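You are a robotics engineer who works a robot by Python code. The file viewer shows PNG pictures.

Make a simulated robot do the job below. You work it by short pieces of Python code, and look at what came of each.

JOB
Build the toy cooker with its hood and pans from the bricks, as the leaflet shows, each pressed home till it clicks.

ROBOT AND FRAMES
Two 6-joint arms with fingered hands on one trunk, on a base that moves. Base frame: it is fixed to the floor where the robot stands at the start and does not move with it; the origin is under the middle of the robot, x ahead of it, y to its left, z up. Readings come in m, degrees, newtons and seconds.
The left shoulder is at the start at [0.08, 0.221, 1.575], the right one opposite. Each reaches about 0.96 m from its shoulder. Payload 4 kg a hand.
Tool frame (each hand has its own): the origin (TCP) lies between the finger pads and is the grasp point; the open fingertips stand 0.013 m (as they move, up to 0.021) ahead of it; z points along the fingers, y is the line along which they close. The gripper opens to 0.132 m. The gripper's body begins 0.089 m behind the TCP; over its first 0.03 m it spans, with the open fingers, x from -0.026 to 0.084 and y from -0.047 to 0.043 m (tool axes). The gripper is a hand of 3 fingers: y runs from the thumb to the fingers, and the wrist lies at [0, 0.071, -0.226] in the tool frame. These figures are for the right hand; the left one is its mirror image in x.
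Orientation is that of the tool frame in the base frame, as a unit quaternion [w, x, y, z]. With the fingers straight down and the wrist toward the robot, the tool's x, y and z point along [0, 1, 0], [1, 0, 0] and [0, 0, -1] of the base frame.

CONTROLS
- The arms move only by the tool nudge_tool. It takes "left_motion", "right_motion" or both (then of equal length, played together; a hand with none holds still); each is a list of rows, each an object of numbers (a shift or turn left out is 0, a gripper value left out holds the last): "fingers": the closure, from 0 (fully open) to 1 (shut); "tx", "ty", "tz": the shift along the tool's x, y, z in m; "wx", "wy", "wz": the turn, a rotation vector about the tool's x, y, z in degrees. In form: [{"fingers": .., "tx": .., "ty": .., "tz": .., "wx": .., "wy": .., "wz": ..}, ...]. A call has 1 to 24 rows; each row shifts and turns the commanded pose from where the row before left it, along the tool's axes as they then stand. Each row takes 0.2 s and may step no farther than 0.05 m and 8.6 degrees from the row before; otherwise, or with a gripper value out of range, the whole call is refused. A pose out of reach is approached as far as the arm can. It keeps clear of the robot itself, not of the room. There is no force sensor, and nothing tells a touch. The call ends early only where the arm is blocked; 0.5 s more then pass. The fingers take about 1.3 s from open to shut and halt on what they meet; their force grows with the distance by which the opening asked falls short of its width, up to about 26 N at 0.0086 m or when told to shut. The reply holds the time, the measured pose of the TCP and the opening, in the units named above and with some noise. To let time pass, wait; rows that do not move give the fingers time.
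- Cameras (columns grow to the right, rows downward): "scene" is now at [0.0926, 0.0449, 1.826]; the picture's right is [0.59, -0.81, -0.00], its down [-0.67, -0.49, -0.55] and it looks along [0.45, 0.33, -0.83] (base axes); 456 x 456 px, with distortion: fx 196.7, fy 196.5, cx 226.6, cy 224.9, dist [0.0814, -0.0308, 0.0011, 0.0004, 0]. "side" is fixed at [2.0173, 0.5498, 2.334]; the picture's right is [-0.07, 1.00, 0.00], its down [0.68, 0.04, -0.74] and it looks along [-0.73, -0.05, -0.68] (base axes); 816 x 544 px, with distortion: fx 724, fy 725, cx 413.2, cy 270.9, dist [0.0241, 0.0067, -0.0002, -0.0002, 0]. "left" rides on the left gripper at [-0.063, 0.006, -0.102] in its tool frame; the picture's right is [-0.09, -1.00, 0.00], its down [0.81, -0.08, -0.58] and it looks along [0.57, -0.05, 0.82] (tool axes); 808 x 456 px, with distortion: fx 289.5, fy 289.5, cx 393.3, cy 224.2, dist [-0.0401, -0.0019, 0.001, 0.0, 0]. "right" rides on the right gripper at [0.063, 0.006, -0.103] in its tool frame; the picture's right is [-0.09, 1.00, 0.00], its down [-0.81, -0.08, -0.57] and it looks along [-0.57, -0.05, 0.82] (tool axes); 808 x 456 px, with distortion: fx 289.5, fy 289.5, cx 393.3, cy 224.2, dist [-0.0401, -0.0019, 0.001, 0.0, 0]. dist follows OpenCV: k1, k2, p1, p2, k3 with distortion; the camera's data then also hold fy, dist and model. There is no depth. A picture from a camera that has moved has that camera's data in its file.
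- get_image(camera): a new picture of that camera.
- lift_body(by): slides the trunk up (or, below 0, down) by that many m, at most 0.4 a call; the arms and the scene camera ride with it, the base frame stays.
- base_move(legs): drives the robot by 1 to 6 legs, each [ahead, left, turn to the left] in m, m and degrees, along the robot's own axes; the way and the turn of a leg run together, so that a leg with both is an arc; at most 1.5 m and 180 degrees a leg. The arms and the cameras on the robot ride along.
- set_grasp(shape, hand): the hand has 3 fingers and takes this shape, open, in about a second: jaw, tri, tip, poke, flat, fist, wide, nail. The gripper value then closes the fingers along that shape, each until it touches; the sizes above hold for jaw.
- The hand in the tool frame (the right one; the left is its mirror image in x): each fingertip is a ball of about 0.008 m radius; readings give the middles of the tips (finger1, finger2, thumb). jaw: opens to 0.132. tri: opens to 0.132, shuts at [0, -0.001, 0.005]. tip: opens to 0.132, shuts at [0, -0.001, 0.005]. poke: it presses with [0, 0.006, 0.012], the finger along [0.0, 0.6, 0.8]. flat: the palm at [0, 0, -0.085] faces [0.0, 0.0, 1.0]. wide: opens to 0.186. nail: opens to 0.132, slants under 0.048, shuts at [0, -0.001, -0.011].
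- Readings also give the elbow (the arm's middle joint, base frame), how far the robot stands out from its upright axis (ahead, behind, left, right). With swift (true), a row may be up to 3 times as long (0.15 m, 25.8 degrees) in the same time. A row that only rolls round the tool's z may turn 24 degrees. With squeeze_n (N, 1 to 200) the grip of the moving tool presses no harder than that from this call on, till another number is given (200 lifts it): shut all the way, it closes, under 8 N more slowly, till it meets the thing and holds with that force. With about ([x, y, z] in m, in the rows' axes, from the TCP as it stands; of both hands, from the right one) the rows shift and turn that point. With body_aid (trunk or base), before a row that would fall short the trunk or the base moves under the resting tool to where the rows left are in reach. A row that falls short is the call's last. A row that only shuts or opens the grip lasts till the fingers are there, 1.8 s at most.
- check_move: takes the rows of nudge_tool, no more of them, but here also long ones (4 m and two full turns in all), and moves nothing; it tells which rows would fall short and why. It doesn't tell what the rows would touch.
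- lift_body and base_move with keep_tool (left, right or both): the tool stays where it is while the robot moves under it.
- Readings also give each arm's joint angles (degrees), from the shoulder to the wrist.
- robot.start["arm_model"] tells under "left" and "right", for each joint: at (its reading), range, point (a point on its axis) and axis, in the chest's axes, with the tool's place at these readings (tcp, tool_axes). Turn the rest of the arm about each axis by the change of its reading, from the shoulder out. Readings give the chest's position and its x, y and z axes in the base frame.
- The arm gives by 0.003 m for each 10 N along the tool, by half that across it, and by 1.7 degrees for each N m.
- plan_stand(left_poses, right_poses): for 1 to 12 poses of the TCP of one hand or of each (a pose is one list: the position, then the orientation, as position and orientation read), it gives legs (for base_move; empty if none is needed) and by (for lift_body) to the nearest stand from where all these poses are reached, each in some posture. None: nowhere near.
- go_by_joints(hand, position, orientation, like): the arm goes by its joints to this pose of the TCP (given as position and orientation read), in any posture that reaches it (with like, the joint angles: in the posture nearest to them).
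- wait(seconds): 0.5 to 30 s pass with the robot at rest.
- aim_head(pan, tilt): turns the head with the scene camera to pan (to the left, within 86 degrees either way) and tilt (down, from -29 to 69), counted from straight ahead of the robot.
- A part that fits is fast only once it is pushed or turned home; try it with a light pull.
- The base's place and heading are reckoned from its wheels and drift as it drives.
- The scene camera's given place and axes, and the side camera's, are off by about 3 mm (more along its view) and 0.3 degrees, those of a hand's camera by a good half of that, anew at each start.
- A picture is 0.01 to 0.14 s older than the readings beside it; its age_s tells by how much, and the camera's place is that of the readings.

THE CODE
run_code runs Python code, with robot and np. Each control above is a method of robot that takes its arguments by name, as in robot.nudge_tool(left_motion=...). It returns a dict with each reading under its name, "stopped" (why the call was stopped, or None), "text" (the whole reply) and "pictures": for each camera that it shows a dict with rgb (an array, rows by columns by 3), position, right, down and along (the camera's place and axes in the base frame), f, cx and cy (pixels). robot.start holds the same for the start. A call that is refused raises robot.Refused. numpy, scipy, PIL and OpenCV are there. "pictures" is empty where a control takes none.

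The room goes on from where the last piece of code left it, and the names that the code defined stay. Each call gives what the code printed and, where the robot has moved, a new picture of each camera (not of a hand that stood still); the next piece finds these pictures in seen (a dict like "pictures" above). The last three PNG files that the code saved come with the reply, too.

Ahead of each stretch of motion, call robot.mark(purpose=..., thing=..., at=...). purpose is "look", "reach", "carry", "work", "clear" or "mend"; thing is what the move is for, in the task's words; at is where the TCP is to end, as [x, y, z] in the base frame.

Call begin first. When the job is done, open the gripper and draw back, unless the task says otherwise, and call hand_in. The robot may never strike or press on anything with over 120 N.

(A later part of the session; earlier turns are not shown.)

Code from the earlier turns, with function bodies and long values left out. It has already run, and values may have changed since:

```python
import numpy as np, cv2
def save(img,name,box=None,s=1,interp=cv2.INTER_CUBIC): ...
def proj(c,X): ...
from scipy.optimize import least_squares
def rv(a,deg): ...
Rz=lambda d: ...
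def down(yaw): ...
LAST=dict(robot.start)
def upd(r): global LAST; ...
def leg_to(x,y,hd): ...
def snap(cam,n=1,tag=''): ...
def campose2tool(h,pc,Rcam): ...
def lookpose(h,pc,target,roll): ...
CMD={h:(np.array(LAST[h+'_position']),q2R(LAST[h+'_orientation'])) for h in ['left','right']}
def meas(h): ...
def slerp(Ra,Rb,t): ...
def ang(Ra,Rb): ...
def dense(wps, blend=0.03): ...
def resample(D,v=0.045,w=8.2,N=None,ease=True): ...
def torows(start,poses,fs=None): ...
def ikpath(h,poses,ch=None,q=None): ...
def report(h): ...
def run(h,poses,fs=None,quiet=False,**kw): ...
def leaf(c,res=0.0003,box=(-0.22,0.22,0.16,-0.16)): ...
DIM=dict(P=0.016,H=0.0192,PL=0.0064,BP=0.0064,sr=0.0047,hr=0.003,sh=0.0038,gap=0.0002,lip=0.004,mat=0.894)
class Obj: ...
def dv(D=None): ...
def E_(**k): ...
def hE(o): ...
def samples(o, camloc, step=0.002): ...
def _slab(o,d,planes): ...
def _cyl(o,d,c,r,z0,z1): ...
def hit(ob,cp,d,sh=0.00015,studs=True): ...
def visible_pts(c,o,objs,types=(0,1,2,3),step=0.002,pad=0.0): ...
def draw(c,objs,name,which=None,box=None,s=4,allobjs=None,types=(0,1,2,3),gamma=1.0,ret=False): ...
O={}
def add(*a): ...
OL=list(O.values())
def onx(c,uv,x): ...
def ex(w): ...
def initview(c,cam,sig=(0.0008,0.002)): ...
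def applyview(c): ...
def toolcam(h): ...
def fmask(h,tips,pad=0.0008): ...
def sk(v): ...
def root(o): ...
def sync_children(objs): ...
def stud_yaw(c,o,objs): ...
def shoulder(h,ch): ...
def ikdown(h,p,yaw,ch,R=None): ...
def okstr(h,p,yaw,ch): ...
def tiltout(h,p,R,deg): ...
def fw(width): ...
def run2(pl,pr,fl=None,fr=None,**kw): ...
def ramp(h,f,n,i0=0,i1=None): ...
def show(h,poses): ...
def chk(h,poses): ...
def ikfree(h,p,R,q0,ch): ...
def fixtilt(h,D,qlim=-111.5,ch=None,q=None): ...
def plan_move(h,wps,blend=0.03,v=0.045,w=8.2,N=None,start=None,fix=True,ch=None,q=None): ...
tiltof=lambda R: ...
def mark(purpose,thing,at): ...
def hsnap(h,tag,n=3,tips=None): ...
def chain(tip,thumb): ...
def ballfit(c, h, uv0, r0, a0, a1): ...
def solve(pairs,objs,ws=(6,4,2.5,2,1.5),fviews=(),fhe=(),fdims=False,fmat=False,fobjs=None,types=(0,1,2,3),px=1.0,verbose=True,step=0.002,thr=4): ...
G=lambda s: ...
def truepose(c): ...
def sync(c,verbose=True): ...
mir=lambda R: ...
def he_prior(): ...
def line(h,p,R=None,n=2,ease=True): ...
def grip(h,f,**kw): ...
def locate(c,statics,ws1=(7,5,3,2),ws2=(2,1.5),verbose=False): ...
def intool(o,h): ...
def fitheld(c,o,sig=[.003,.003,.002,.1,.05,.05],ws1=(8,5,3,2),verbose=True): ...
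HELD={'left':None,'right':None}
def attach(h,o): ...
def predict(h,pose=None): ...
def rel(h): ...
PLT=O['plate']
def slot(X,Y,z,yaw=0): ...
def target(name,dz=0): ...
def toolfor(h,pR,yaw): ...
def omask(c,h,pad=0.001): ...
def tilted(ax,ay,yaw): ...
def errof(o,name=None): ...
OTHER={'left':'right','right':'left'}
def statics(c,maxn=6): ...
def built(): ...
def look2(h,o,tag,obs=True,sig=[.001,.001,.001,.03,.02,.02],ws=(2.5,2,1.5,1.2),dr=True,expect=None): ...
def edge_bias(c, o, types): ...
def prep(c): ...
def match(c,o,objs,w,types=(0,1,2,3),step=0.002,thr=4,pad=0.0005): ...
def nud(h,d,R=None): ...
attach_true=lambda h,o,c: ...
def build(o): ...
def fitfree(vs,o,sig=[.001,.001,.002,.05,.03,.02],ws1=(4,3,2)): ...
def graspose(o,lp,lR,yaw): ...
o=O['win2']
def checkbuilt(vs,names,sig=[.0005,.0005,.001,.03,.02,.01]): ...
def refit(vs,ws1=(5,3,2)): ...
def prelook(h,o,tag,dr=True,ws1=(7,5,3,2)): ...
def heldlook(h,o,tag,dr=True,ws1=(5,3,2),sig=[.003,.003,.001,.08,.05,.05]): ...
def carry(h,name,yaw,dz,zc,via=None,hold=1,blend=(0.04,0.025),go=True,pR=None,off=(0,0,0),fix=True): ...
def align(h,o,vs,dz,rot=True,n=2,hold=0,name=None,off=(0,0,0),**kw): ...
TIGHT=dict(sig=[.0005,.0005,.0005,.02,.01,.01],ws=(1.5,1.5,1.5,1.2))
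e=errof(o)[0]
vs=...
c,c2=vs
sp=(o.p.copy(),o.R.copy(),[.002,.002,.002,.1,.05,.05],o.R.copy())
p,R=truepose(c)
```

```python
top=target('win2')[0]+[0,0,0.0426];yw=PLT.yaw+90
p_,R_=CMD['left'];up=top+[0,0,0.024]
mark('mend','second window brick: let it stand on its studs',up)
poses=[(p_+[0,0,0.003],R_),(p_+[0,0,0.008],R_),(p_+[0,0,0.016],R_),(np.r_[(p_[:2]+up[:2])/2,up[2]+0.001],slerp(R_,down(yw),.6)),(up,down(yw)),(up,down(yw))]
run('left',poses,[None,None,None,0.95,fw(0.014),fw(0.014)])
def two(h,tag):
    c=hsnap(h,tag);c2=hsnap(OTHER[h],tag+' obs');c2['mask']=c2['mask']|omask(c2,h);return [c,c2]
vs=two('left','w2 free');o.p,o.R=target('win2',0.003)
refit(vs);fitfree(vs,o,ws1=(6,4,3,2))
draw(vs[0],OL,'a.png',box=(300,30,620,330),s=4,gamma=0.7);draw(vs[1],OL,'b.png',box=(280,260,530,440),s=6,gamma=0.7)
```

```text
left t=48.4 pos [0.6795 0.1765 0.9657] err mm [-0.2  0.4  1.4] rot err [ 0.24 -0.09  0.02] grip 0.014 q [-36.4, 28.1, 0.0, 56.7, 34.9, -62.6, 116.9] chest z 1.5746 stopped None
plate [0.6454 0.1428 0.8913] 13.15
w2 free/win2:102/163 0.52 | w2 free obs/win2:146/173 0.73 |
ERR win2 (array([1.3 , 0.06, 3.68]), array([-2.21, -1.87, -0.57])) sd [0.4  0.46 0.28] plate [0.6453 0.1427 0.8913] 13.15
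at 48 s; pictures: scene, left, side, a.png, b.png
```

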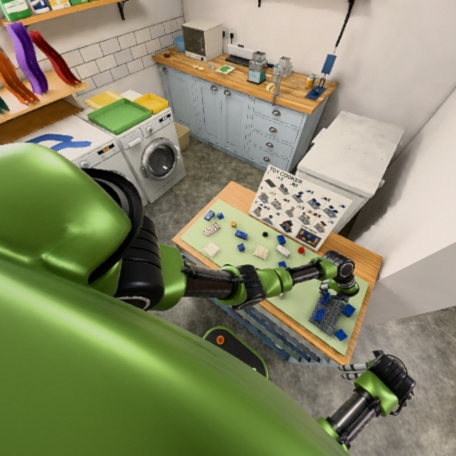

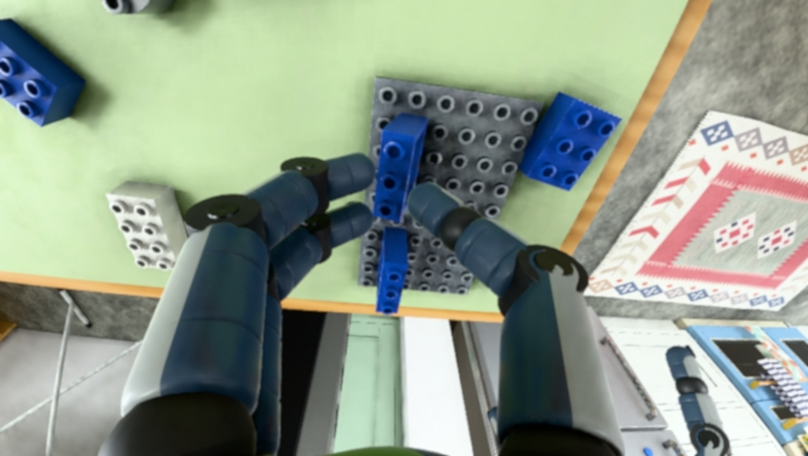

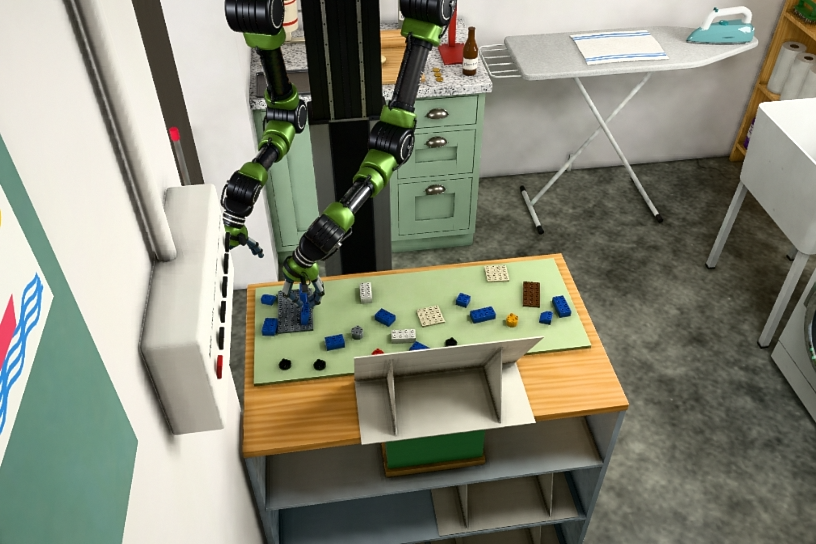

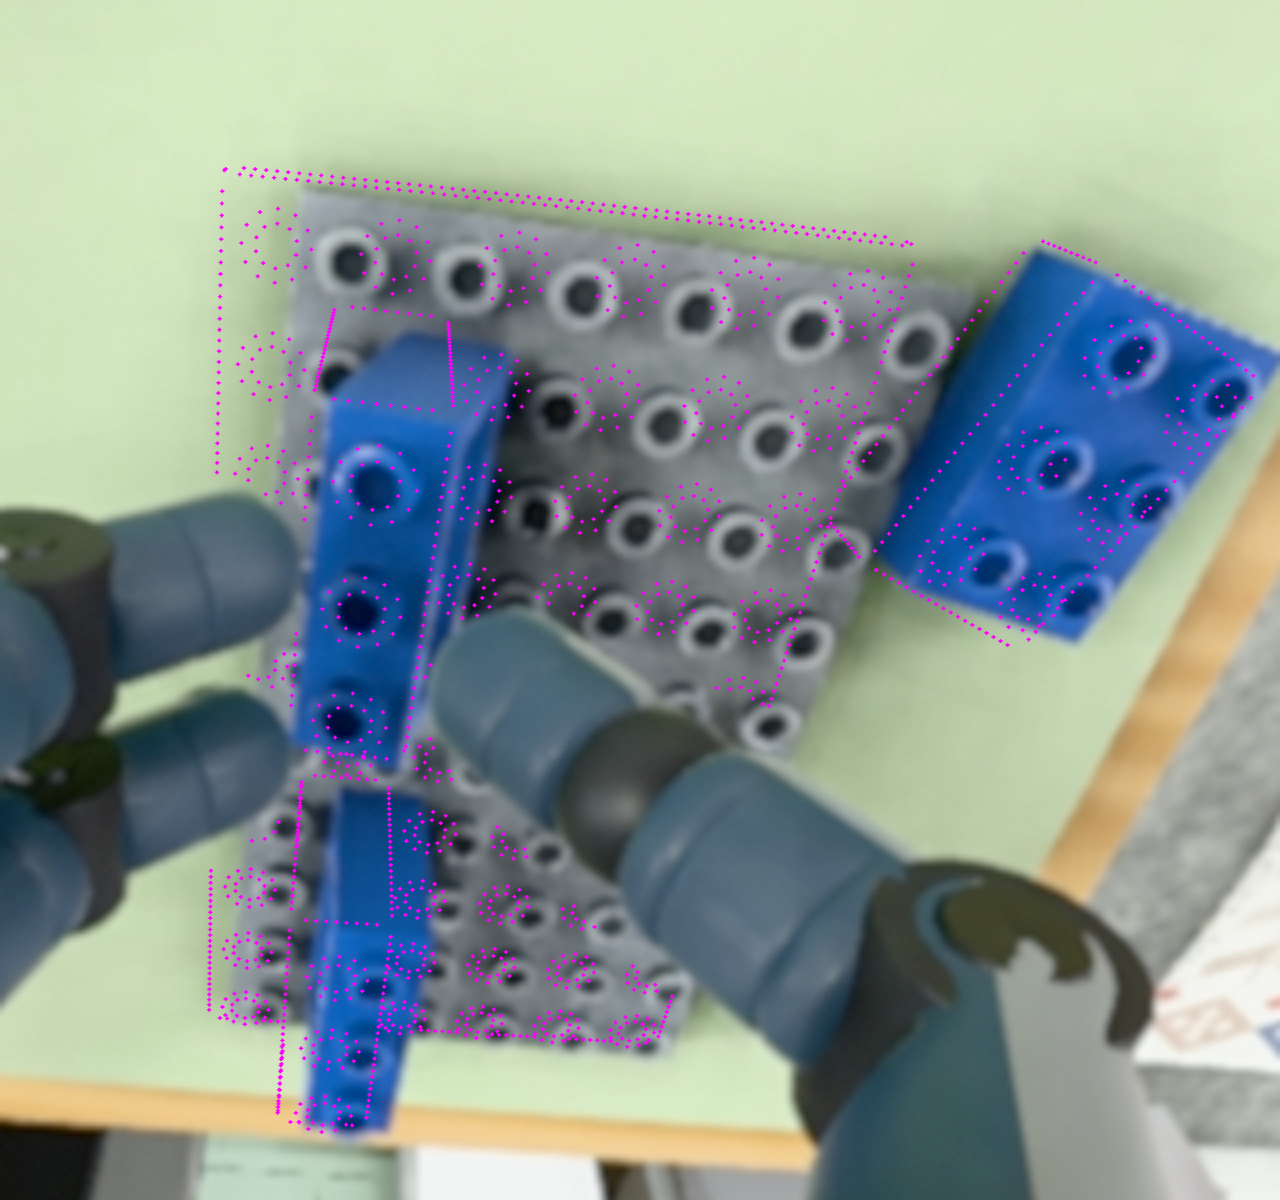

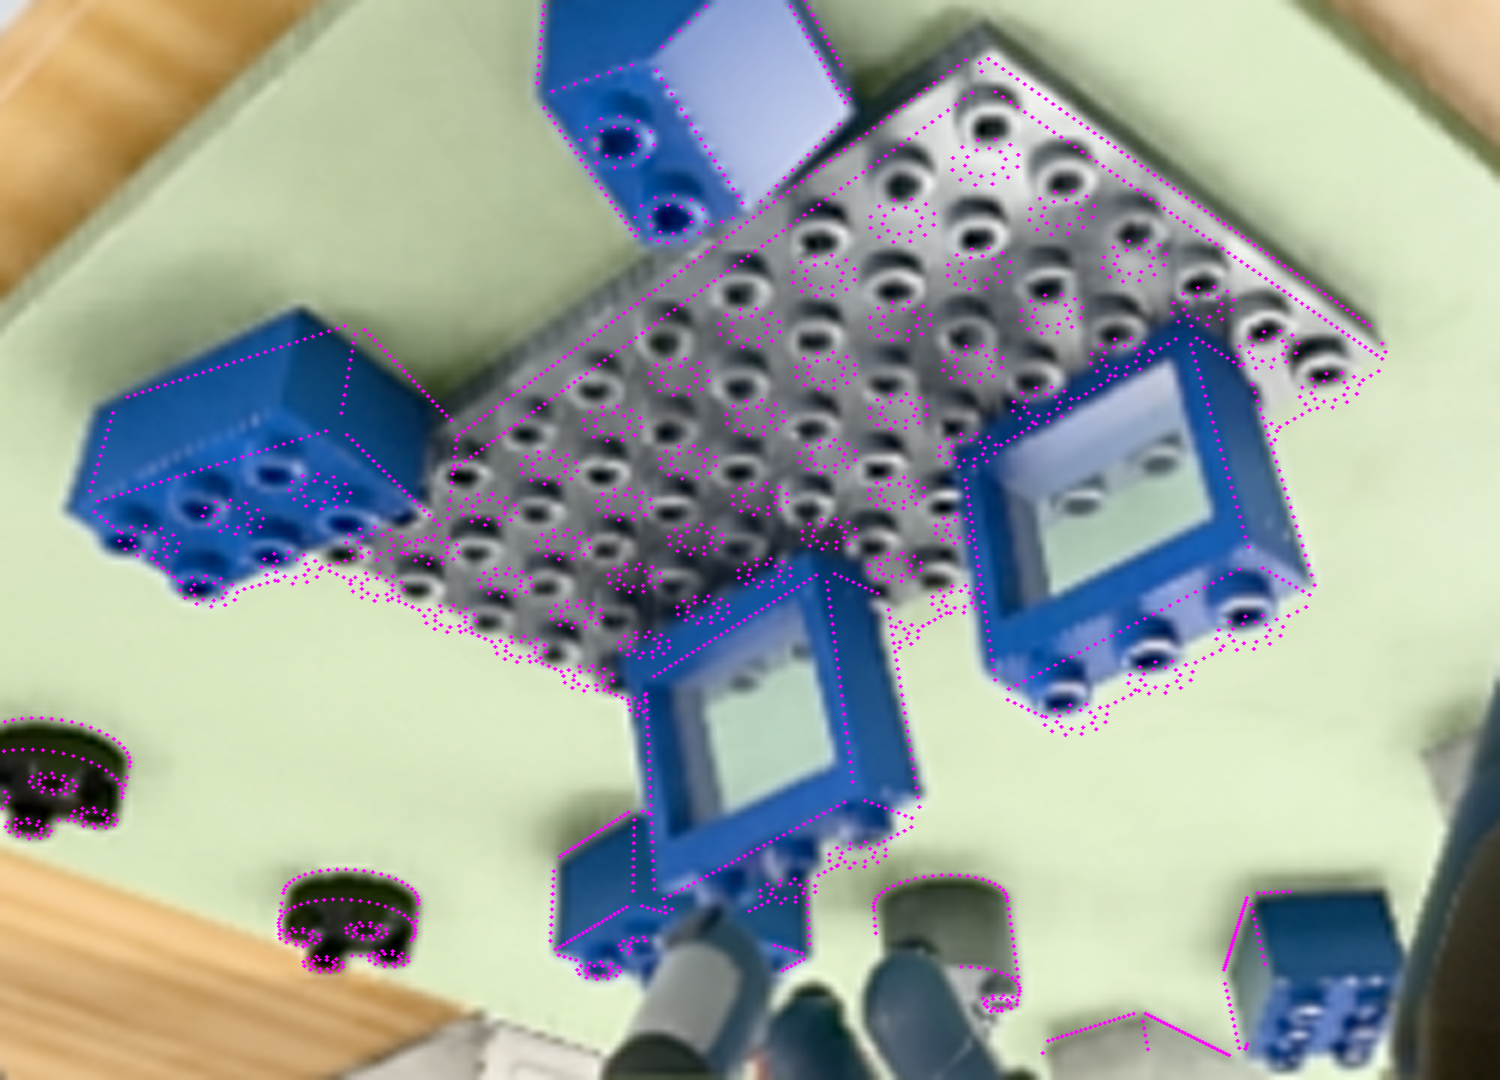

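```python
def score(vs,objs,w=1.0):
    t=0;n=0
    for v in vs:
        for x in objs:
            m=match(v,x,OL,w,(0,3),0.004,thr=8)
            if m: t+=(m['w']**2).sum();n+=m['tot']
    return t/max(n,1)
def search(vs,x,dxs,dys,dyaws=(0,),objs=None):
    p0,R0_=x.p.copy(),x.R.copy();best=None;objs=objs or [x]
    for dx in dxs:
        for dy in dys:
            for da in dyaws:
                x.p=p0+R0_@np.array([dx,dy,0])/1000;x.R=Rz(da+1e-9)@R0_;sync_children(OL)
                solve([(v,objs) for v in vs],OL,ws=(6,4,2.5),fobjs={x:None},types=(0,3),verbose=False,step=0.005)
                s_=score(vs,objs)
                if best is None or s_>best[0]: best=(s_,x.p.copy(),x.R.copy())
    x.p,x.R=best[1:];sync_children(OL);print('search',x.name,round(best[0],2),x.p,round(x.yaw,1))
for v,nm in zip(vs,['wh1 b3','pan1 pan2 slopeR b3']): v['dl'][:]=0;applyview(v);v['st']=G(nm);locate(v,v['st'],ws1=(3,2))
search(vs,PLT,[0],[-12,-8],objs=built());search(vs,O['b1'],[0],[-6,-2],[0,10])
solve([(v,built()+v['st']+[O['b1']]) for v in vs],OL,ws=(2,1.5,1.2),fviews=vs,fobjs={PLT:None,O['b1']:None,O['slopeR']:None})
o.R=PLT.R@rv([1,0,0],-14);o.p=target('win2',0.0025)[0]
sp=(o.p.copy(),o.R.copy(),[.002,.002,.002,.1,.05,.05],o.R.copy())
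solve([(v,[o]) for v in vs],OL,ws=(6,4,3,2),fobjs={o:sp},types=(0,3));solve([(v,[o]) for v in vs],OL,ws=(2,1.5),fobjs={o:sp})
print(errof(o),PLT.p,PLT.yaw);checkbuilt(vs,['win1'])
draw(vs[0],OL,'a.png',box=(300,30,640,330),s=4,gamma=0.7);draw(vs[1],OL,'b.png',box=(280,230,530,440),s=6,gamma=0.7)
```

```text
search plate 0.48 [0.6458 0.1357 0.8913] 12.5
search b1 0.69 [0.7159 0.0795 0.8913] -0.1
w2 free/plate:726/950 0.67 | w2 free/win1:151/181 0.56 | w2 free/wh1:207/225 0.28 | w2 free/b3:148/153 0.19 | w2 free/b1:240/251 0.18 | w2 free obs/plate:1133/1240 0.55 | w2 free obs/win1:156/167 0.60 | w2 free obs/pan1:126/146 0.29 | w2 free obs/pan2:133/152 0.32 | w2 free obs/slopeR:158/163 0.16 | w2 free obs/b3:42/42 0.09 | w2 free obs/b1:247/255 0.25 |
w2 free/win2:124/124 0.25 | w2 free obs/win2:128/128 0.22 |
w2 free/win2:180/190 0.25 | w2 free obs/win2:180/181 0.28 |
(array([-0.45, -1.64,  2.67]), array([-15.42,   0.25,  -1.18])) [0.645  0.1354 0.8913] 12.119126859702229
check win1 (array([-0.32,  0.17,  0.09]), array([-0.76,  0.1 , -1.03])) sd z 0.12
at 48 s; pictures: a.png, b.png
```

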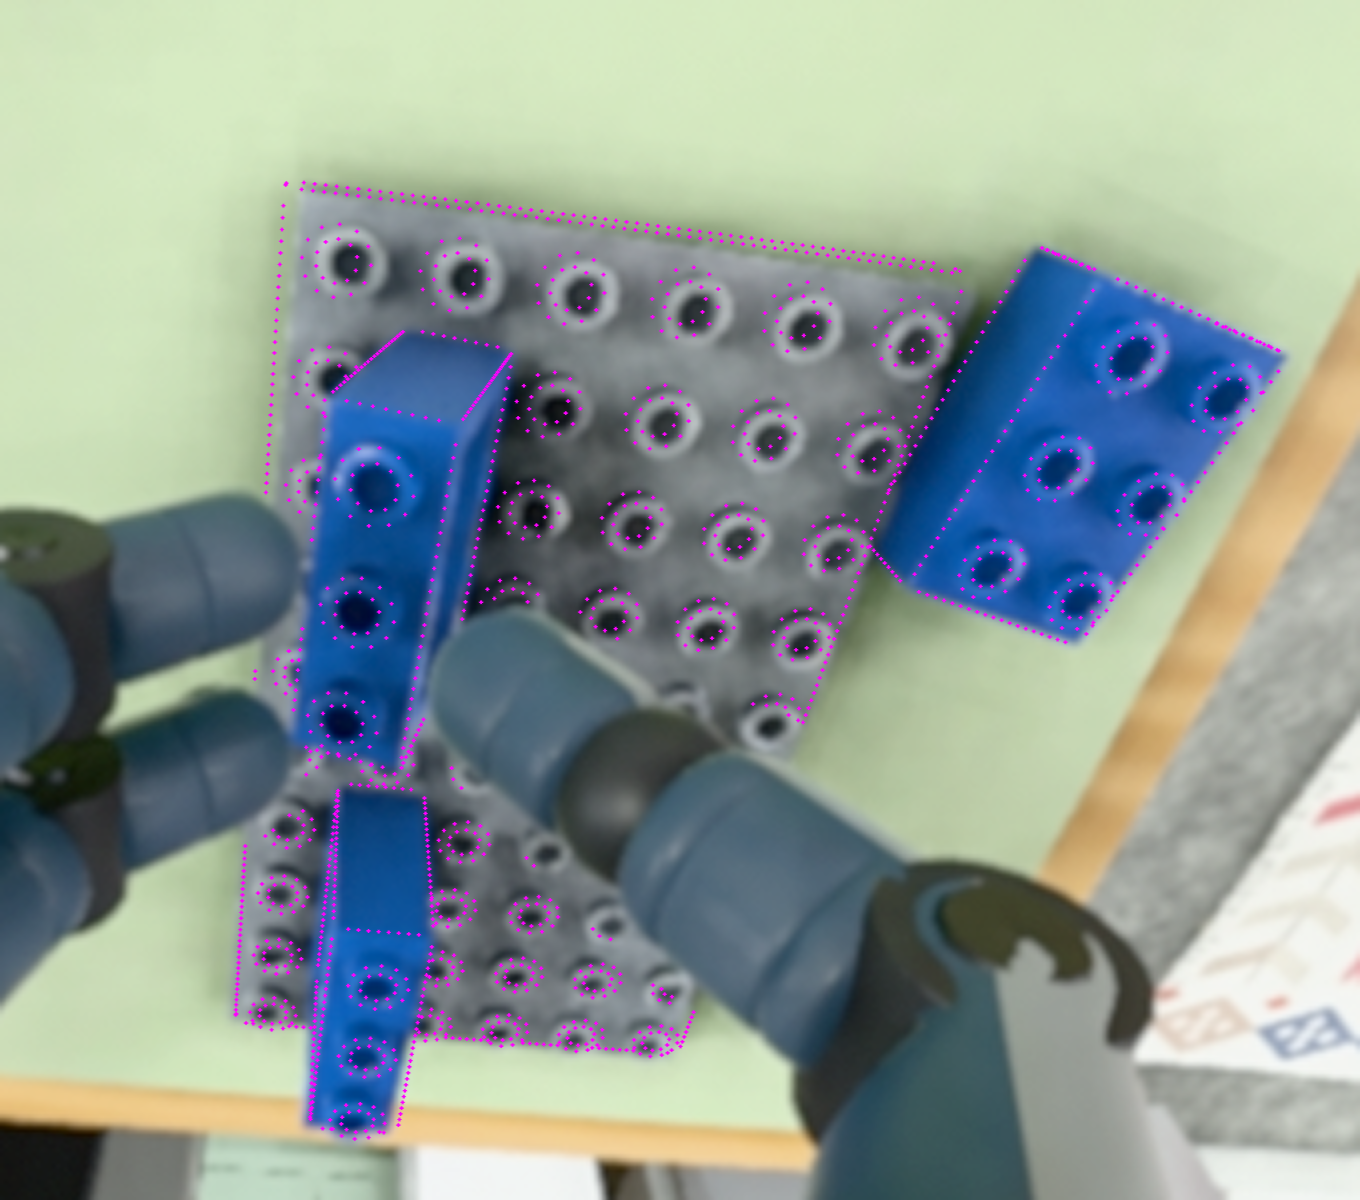

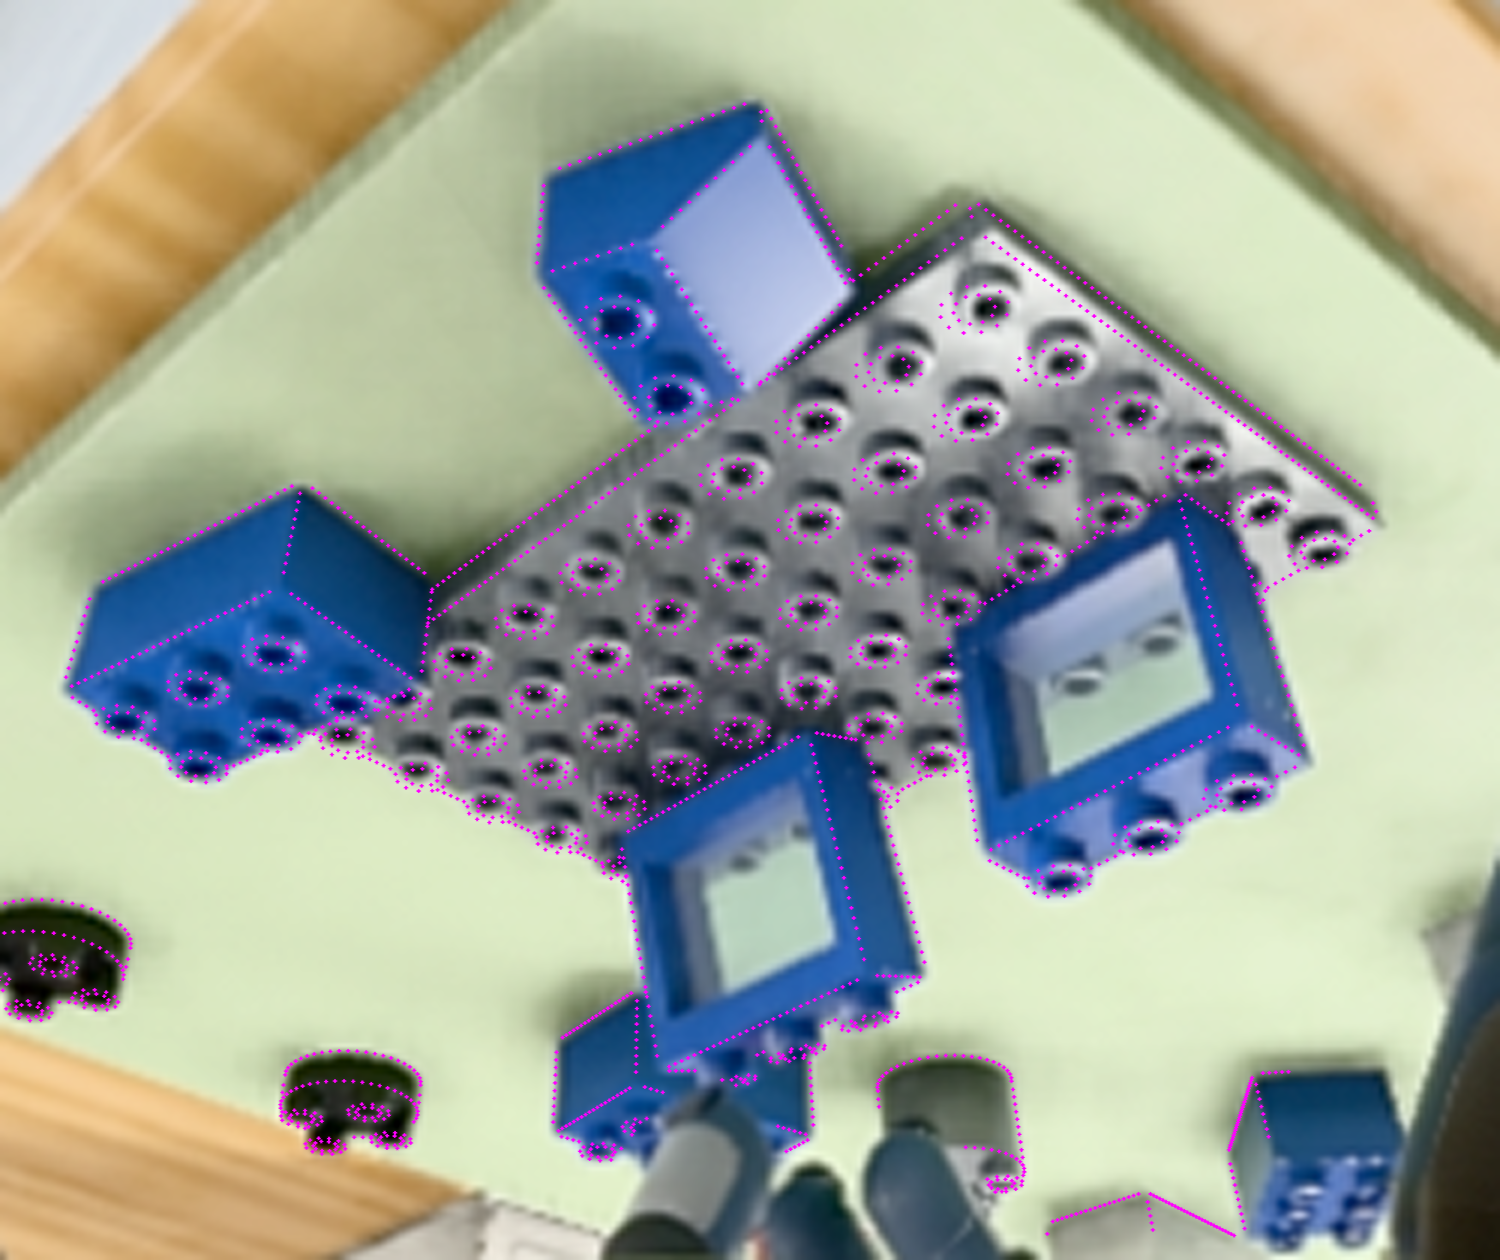

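```python
def stud_obs(c,objs,rng=0.0062):
    if 'lum' not in c: c['lum']=np.log(c['rgb'].astype(np.float32).mean(2)+12);c['dog']={}
    out=[];H_,W_=c['lum'].shape
    gx,gy=np.meshgrid(np.linspace(-rng,rng,25),np.linspace(-rng,rng,25));off=np.c_[gx.ravel(),gy.ravel(),0*gx.ravel()];off=off[np.linalg.norm(off,axis=1)<=rng]
    for x in objs:
        Xl=np.array([[i*0.016,j*0.016,x.h()+DIM['sh']] for i,j in x.studs()]);X=Xl@x.R.T+x.p;uv=proj(c,X)
        d=X-c['position'];L=np.linalg.norm(d,axis=1);d/=L[:,None];ok=(uv[:,0]>12)&(uv[:,0]<W_-12)&(uv[:,1]>12)&(uv[:,1]<H_-12)
        for ob in OL:
            if np.linalg.norm(ob.p-x.p)<0.2: ok&=hit(ob,c['position'],d,sh=0.0002 if ob is x else -0.002,studs=False)>L-0.0002 if ob.state!='built' or ob is x or True else ok
        for k in np.where(ok)[0]:
            if c.get('mask') is not None and c['mask'][int(uv[k,1]),int(uv[k,0])]: continue
            r=np.linalg.norm(proj(c,X[k]+DIM['hr']*np.array(c['right']))[0]-uv[k]);b=round(np.log(r)/np.log(1.25))
            if b not in c['dog']: rr=1.25**b;c['dog'][b]=cv2.GaussianBlur(c['lum'],(0,0),rr*1.1)-cv2.GaussianBlur(c['lum'],(0,0),rr*0.55)
            g=proj(c,X[k]+off@x.R.T).astype(np.float32)[None];v=cv2.remap(c['dog'][b],g[...,0],g[...,1],cv2.INTER_CUBIC)[0];i=np.argmax(v)
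            if v[i]>0.04: out.append((x,Xl[k],g[0,i],min(v[i],0.25)/0.25))
    return out
def studfit(vs,x,objs=None,it=2):
    objs=objs or [x]
    for _ in range(it):
        ob=[(v,stud_obs(v,objs)) for v in vs];ob=[(v,np.array([q[0].R@q[1]+q[0].p for q in s_]),np.array([q[2] for q in s_]),np.array([q[3] for q in s_])) for v,s_ in ob if len(s_)]
        if sum(len(q[1]) for q in ob)<4: return
        def f(t):
            return np.concatenate([((proj(v,(X-x.p)@Rz(t[2]+1e-9).T+x.p+[t[0]/1000,t[1]/1000,0])-uv)*w[:,None]).ravel() for v,X,uv,w in ob])
        s_=least_squares(f,[0.,0.,0.],loss='soft_l1',f_scale=0.7,diff_step=None);s_=least_squares(f,s_.x,loss='cauchy',f_scale=0.7)
        x.p=x.p+[s_.x[0]/1000,s_.x[1]/1000,0];x.R=Rz(s_.x[2]+1e-9)@x.R;sync_children(OL)
def refit(vs,ws1=(5,3,2),excl=()):
    for v in vs:
        v['st']=[x for x in statics(v,7) if x not in excl]
        if len(v['st'])>=2: locate(v,v['st'],ws1=(4,3,2))
    studfit(vs,PLT,built())
    solve([(v,built()+v['st']) for v in vs],OL,ws=(2,1.5,1.2),fviews=vs,fobjs={PLT:None},verbose=False);print('plate',PLT.p,round(PLT.yaw,2),'score %.2f'%score(vs,built()))
refit(vs)
sp=(o.p.copy(),o.R.copy(),[.002,.002,.002,.1,.05,.05],o.R.copy());solve([(v,[o]) for v in vs],OL,ws=(2,1.5),fobjs={o:sp})
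print(errof(o));checkbuilt(vs,['win1'])
for n in ['b1','slopeR']: x=O[n];print(n,PLT.R.T@(x.p-PLT.p)*1000,x.yaw-PLT.yaw)
draw(vs[0],OL,'a.png',box=(300,30,640,330),s=4,gamma=0.7)
```

```text
plate [0.6441 0.1349 0.8913] 10.76 score 0.72
w2 free/win2:180/190 0.23 | w2 free obs/win2:182/182 0.25 |
(array([-0.13, -0.28,  2.58]), array([-15.43,   0.12,   0.15]))
check win1 (array([-0.1 , -0.08,  0.01]), array([-0.19,  0.08, -0.3 ])) sd z 0.12
b1 [ 60.1712 -67.9326   0.0001] -10.66607526631172
slopeR [-49.8488 -73.5051  -0.0006] 157.98883521278373
at 48 s; pictures: a.png
```

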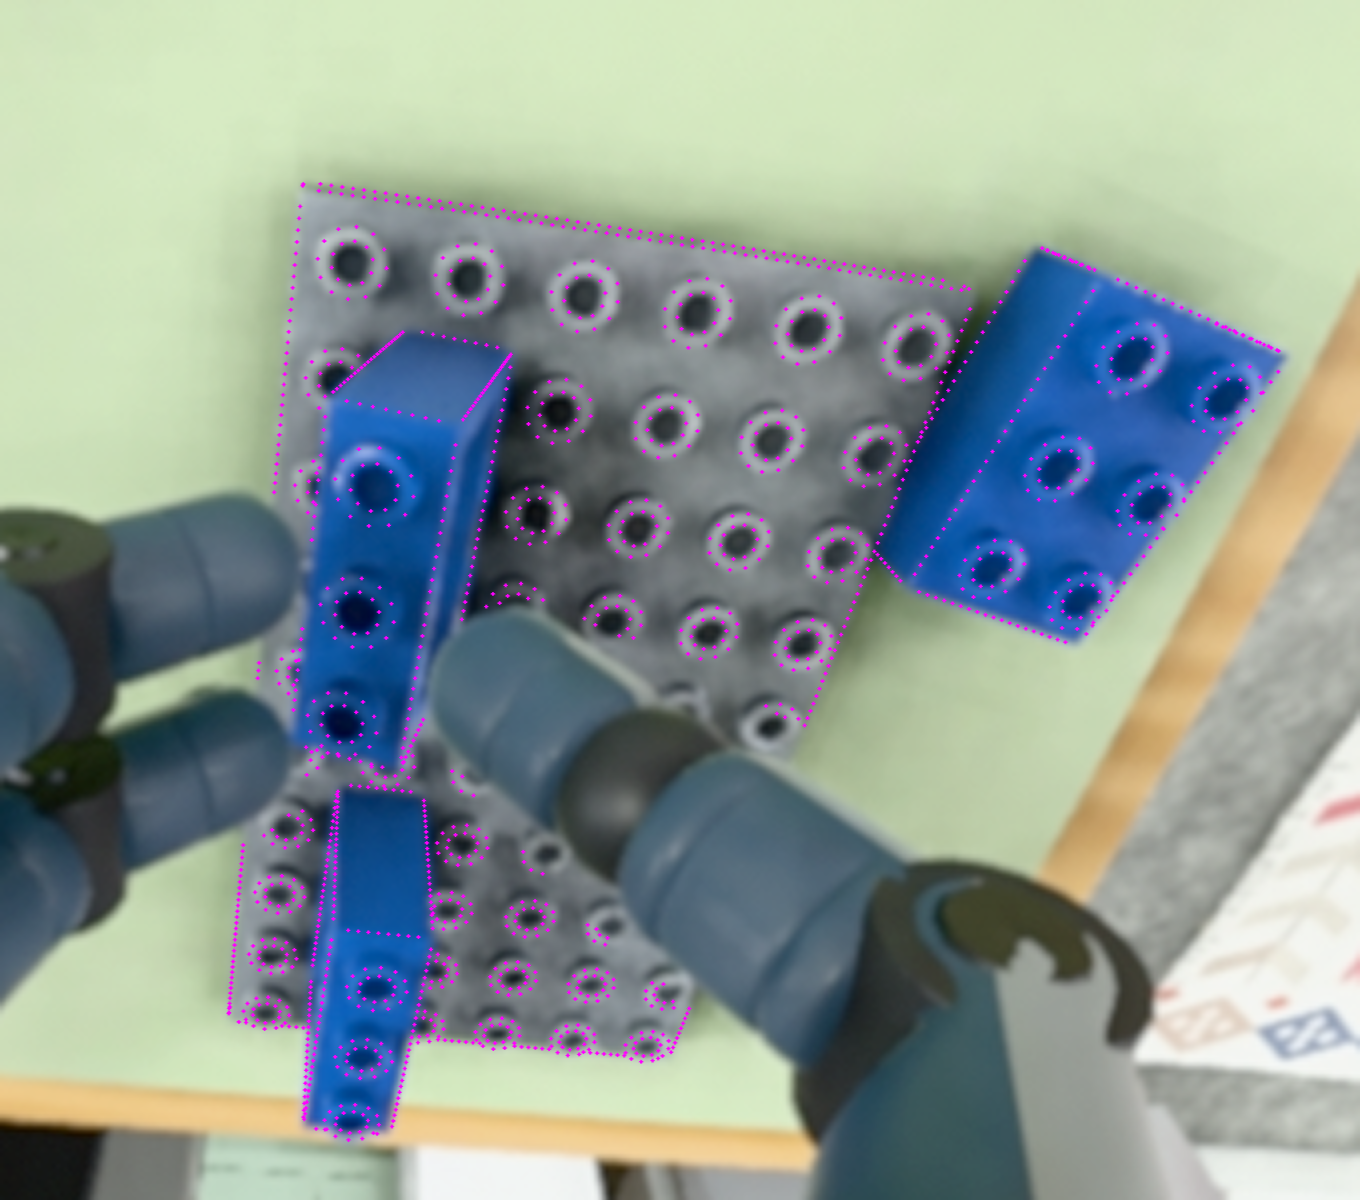

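```python
sync(vs[0]);yw=PLT.yaw+90;Rd=down(yw)
FT=np.array([0,0.0432,0.0062])
def fingerpose(name,x,y,z,R=None,ft=None):
    R=Rd if R is None else R
    return (target(name)[0]+PLT.R@np.array([x,y,z])/1000-R@(FT if ft is None else ft),R)
mark('mend','second window brick: right it and press it home',fingerpose('win2',0,0,50)[0])
a=fingerpose('win2',0,12,57);p_=CMD['left'][0]
poses=[(p_+(a[0]-p_)*np.array([t,t,t*t]),Rd) for t in (0.35,0.7,1.0)]+[a]
run('left',poses,[fw(0.035),fw(0.055),fw(0.07),fw(0.07)],squeeze_n=200);print(LAST['left_fingertips'])
vs=two('left','w2 above');refit(vs);sync(vs[0])
sp=(o.p.copy(),o.R.copy(),[.002,.002,.002,.1,.05,.05],o.R.copy());solve([(v,[o]) for v in vs],OL,ws=(2,1.5),fobjs={o:sp});print(errof(o))
def tips_rel(h,name,c=None):
    p,R=truepose(c) if c else CMD[h];print('tips rel slot',[(PLT.R.T@(p+R@np.array(t)-target(name)[0])*1000).round(1) for t in LAST[h+'_fingertips']])
tips_rel('left','win2')
draw(vs[0],OL,'a.png',box=(150,30,640,330),s=3,gamma=0.7)
```

```text
true-cmd mm [-0.8   0.22  1.68] deg [ 0.05 -0.2   0.13] | true-meas [-0.56 -0.18  0.25]
left t=49.6 pos [0.685  0.1345 0.9594] err mm [ 0.2 -0.8 -1.5] rot err [ 0.35 -0.08 -0.09] grip 0.0692 q [-39.7, 34.7, 0.0, 44.3, 36.4, -57.4, 114.2] chest z 1.5746 stopped None
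[[-0.0117, 0.0423, 0.0057], [0.0116, 0.0429, 0.0049], [0.0001, -0.0445, 0.0041]]
plate [0.6441 0.1348 0.8913] 10.79 score 0.71
true-cmd mm [ 0.33 -0.72 -2.07] deg [ 0.26 -0.02 -0.09] | true-meas [ 0.1   0.11 -0.61]
w2 above/win2:133/137 0.19 | w2 above obs/win2:191/193 0.28 |
(array([-0.16, -0.05,  2.52]), array([-14.57,   0.28,  -0.15]))
tips rel slot [array([12. , 10.5, 55.6]), array([-11.3,  11.1,  56.4]), array([  0. , -76.3,  56.8])]
at 50 s; pictures: scene, left, side, a.png
```

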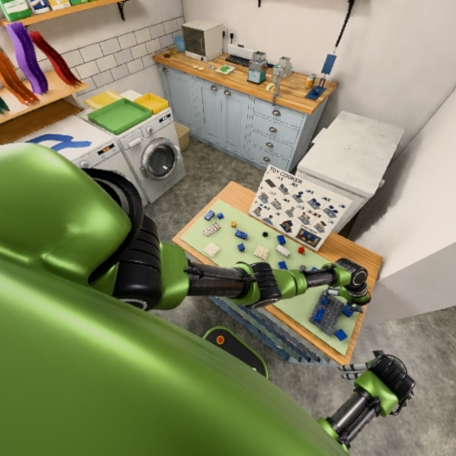

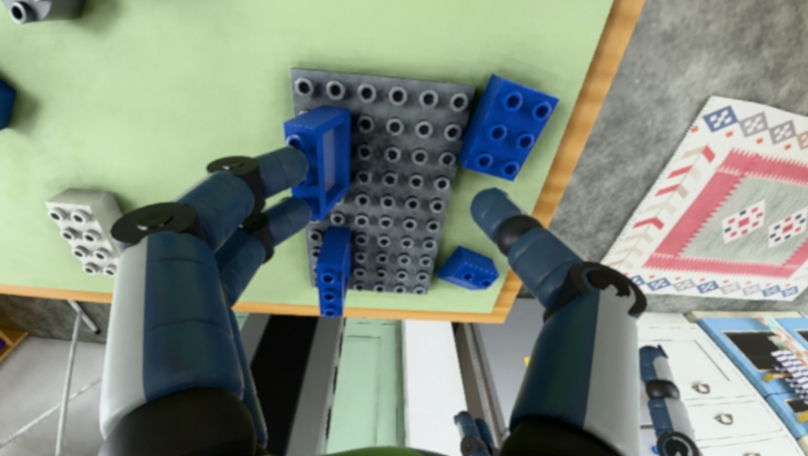

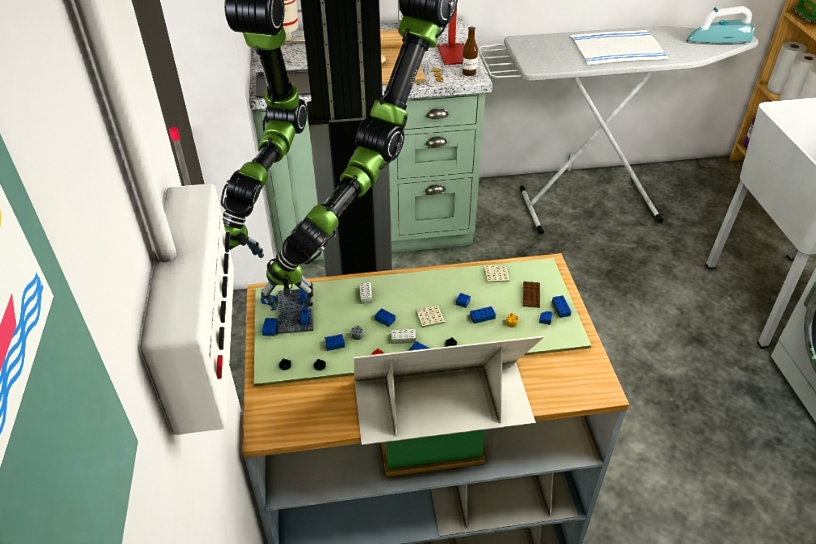

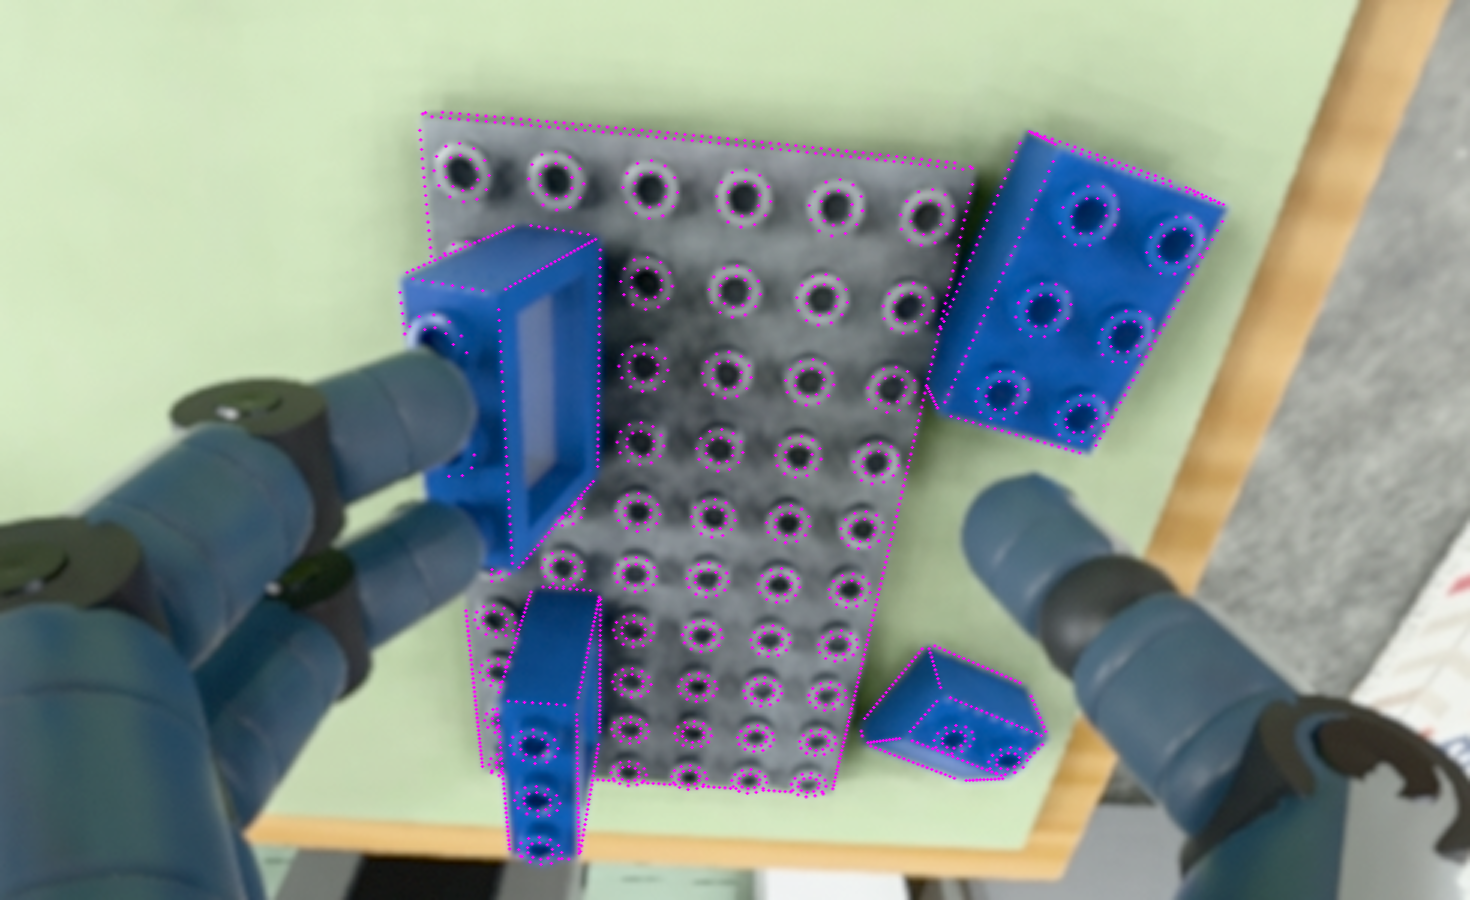

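```python
FT=np.array([0,0.0428,0.0055])
poses=[fingerpose('win2',0,y,z) for y,z in [(12,52),(11.3,49.5),(8.5,48.7),(5.5,48.2),(2.5,47.8),(0.8,47.5),(0.8,47.5)]]
run('left',poses);print(LAST['left_fingertips'])
vs=two('left','w2 righted');refit(vs);o.p,o.R=target('win2',0.001);o.R=o.R@rv([1,0,0],-2);fitfree(vs,o,ws1=(6,4,3,2));tips_rel('left','win2',vs[0])
print('tool-cmd',PLT.R.T@(truepose(vs[0])[0]-CMD['left'][0])*1000)
def drawboth(vs,o,name='a.png',r=0.05):
    ims=[]
    for v in vs:
        u=proj(v,o.p+o.R[:,2]*o.h()/2)[0];hw=int(np.clip(r*289/np.linalg.norm(o.p-v['position']),55,200));x0=int(np.clip(u[0]-hw,0,808-2*hw));y0=int(np.clip(u[1]-hw,0,456-2*hw))
        ims.append(cv2.resize(draw(v,OL,None,box=(x0,y0,x0+2*hw,y0+2*hw),s=int(np.ceil(800/(2*hw))),ret=True,gamma=0.7),(800,800),interpolation=cv2.INTER_AREA))
    save(np.concatenate(ims,1),name)
drawboth(vs,o)
```

```text
left t=51.1 pos [0.6889 0.1249 0.9541] err mm [2.1 0.3 3.4] rot err [0.33 0.15 0.02] grip 0.0698 q [-40.5, 37.9, 0.0, 37.7, 37.4, -54.3, 112.7] chest z 1.5758 stopped None
[[-0.0117, 0.0433, 0.0053], [0.0116, 0.0429, 0.0049], [0.0001, -0.0445, 0.0041]]
plate [0.6442 0.1348 0.8913] 10.77 score 0.72
w2 righted/win2:117/129 0.17 | w2 righted obs/win2:110/111 0.19 |
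ERR win2 (array([-0.11, -0.03,  0.34]), array([-1.17, -0.04, -0.29])) sd [0.22 0.17 0.23] plate [0.6442 0.1348 0.8913] 10.77
tips rel slot [array([13. ,  0.4, 51.2]), array([-10.3,   0. ,  51.6]), array([  1.2, -87.4,  51.8])]
tool-cmd [ 1.3633 -0.906   3.2446]
at 51 s; pictures: scene, left, side, a.png
```

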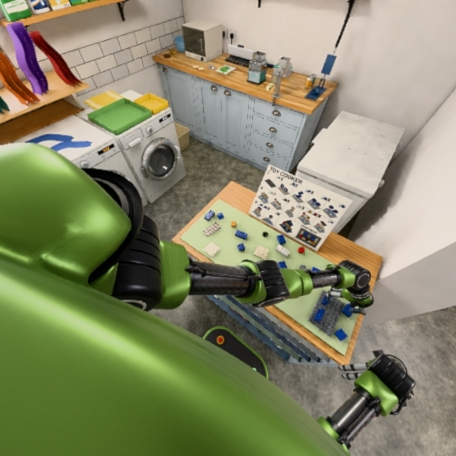

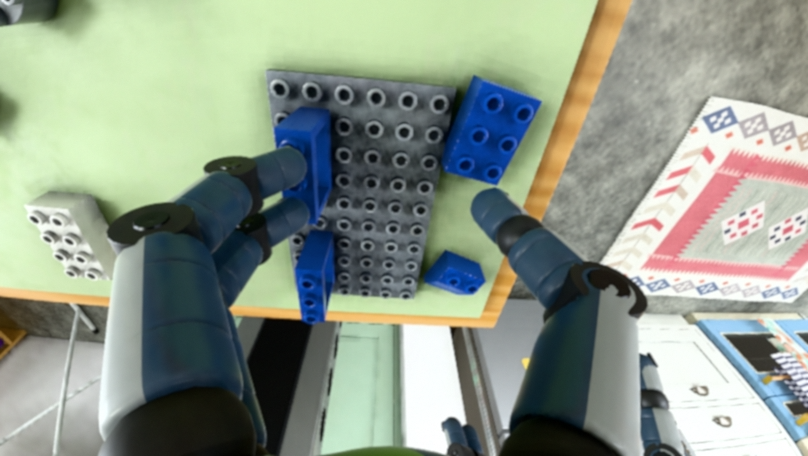

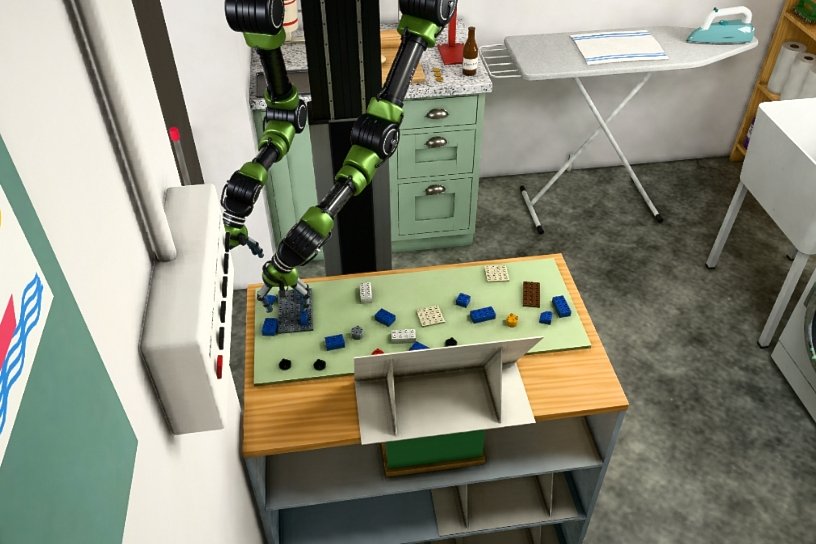

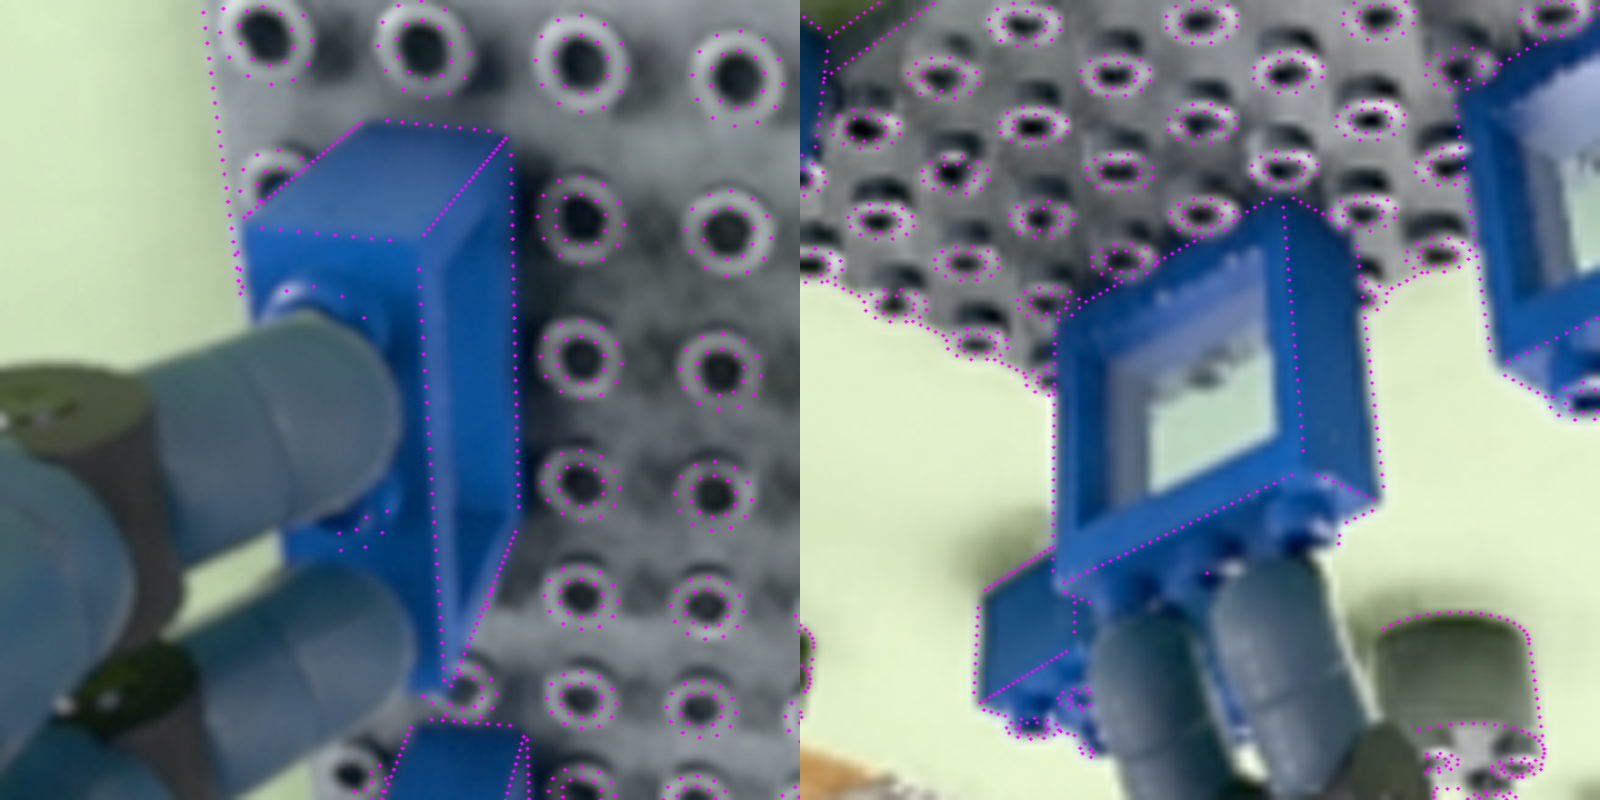

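```python
mark('work','second window brick: press home',nud('left',[0,-0.8,-0.5])[0])
run('left',[nud('left',[-0.4,-0.6,-2]),nud('left',[-0.7,-0.8,-3.5]),nud('left',[-0.7,-0.8,-3.5])]);print(LAST['left_fingertips'])
vs=two('left','w2 home');refit(vs);o.p,o.R=target('win2');fitfree(vs,o,ws1=(3,2));tips_rel('left','win2',vs[0])
print('tool-cmd',PLT.R.T@(truepose(vs[0])[0]-CMD['left'][0])*1000);drawboth(vs,o)
```

```text
left t=52.0 pos [0.6883 0.1233 0.954 ] err mm [ 2.1 -0.4  6.8] rot err [0.57 0.05 0.14] grip 0.0712 q [-40.6, 38.4, 0.0, 36.6, 37.3, -53.8, 112.6] chest z 1.5745 stopped None
[[-0.0118, 0.045, 0.0051], [0.0124, 0.0455, 0.0049], [0.0001, -0.0445, 0.0041]]
plate [0.6442 0.1348 0.8913] 10.74 score 0.72
w2 home/win2:95/109 0.25 | w2 home obs/win2:93/96 0.16 |
ERR win2 (array([-0.06, -0.2 ,  0.23]), array([-0.18, -0.02, -0.33])) sd [0.26 0.22 0.24] plate [0.6442 0.1348 0.8913] 10.74
tips rel slot [array([12.9,  1.7, 50.9]), array([-11.3,   2.1,  51.1]), array([  1.1, -87.9,  50.9])]
tool-cmd [ 1.8896 -0.6415  5.9931]
at 52 s; pictures: scene, side, a.png
```

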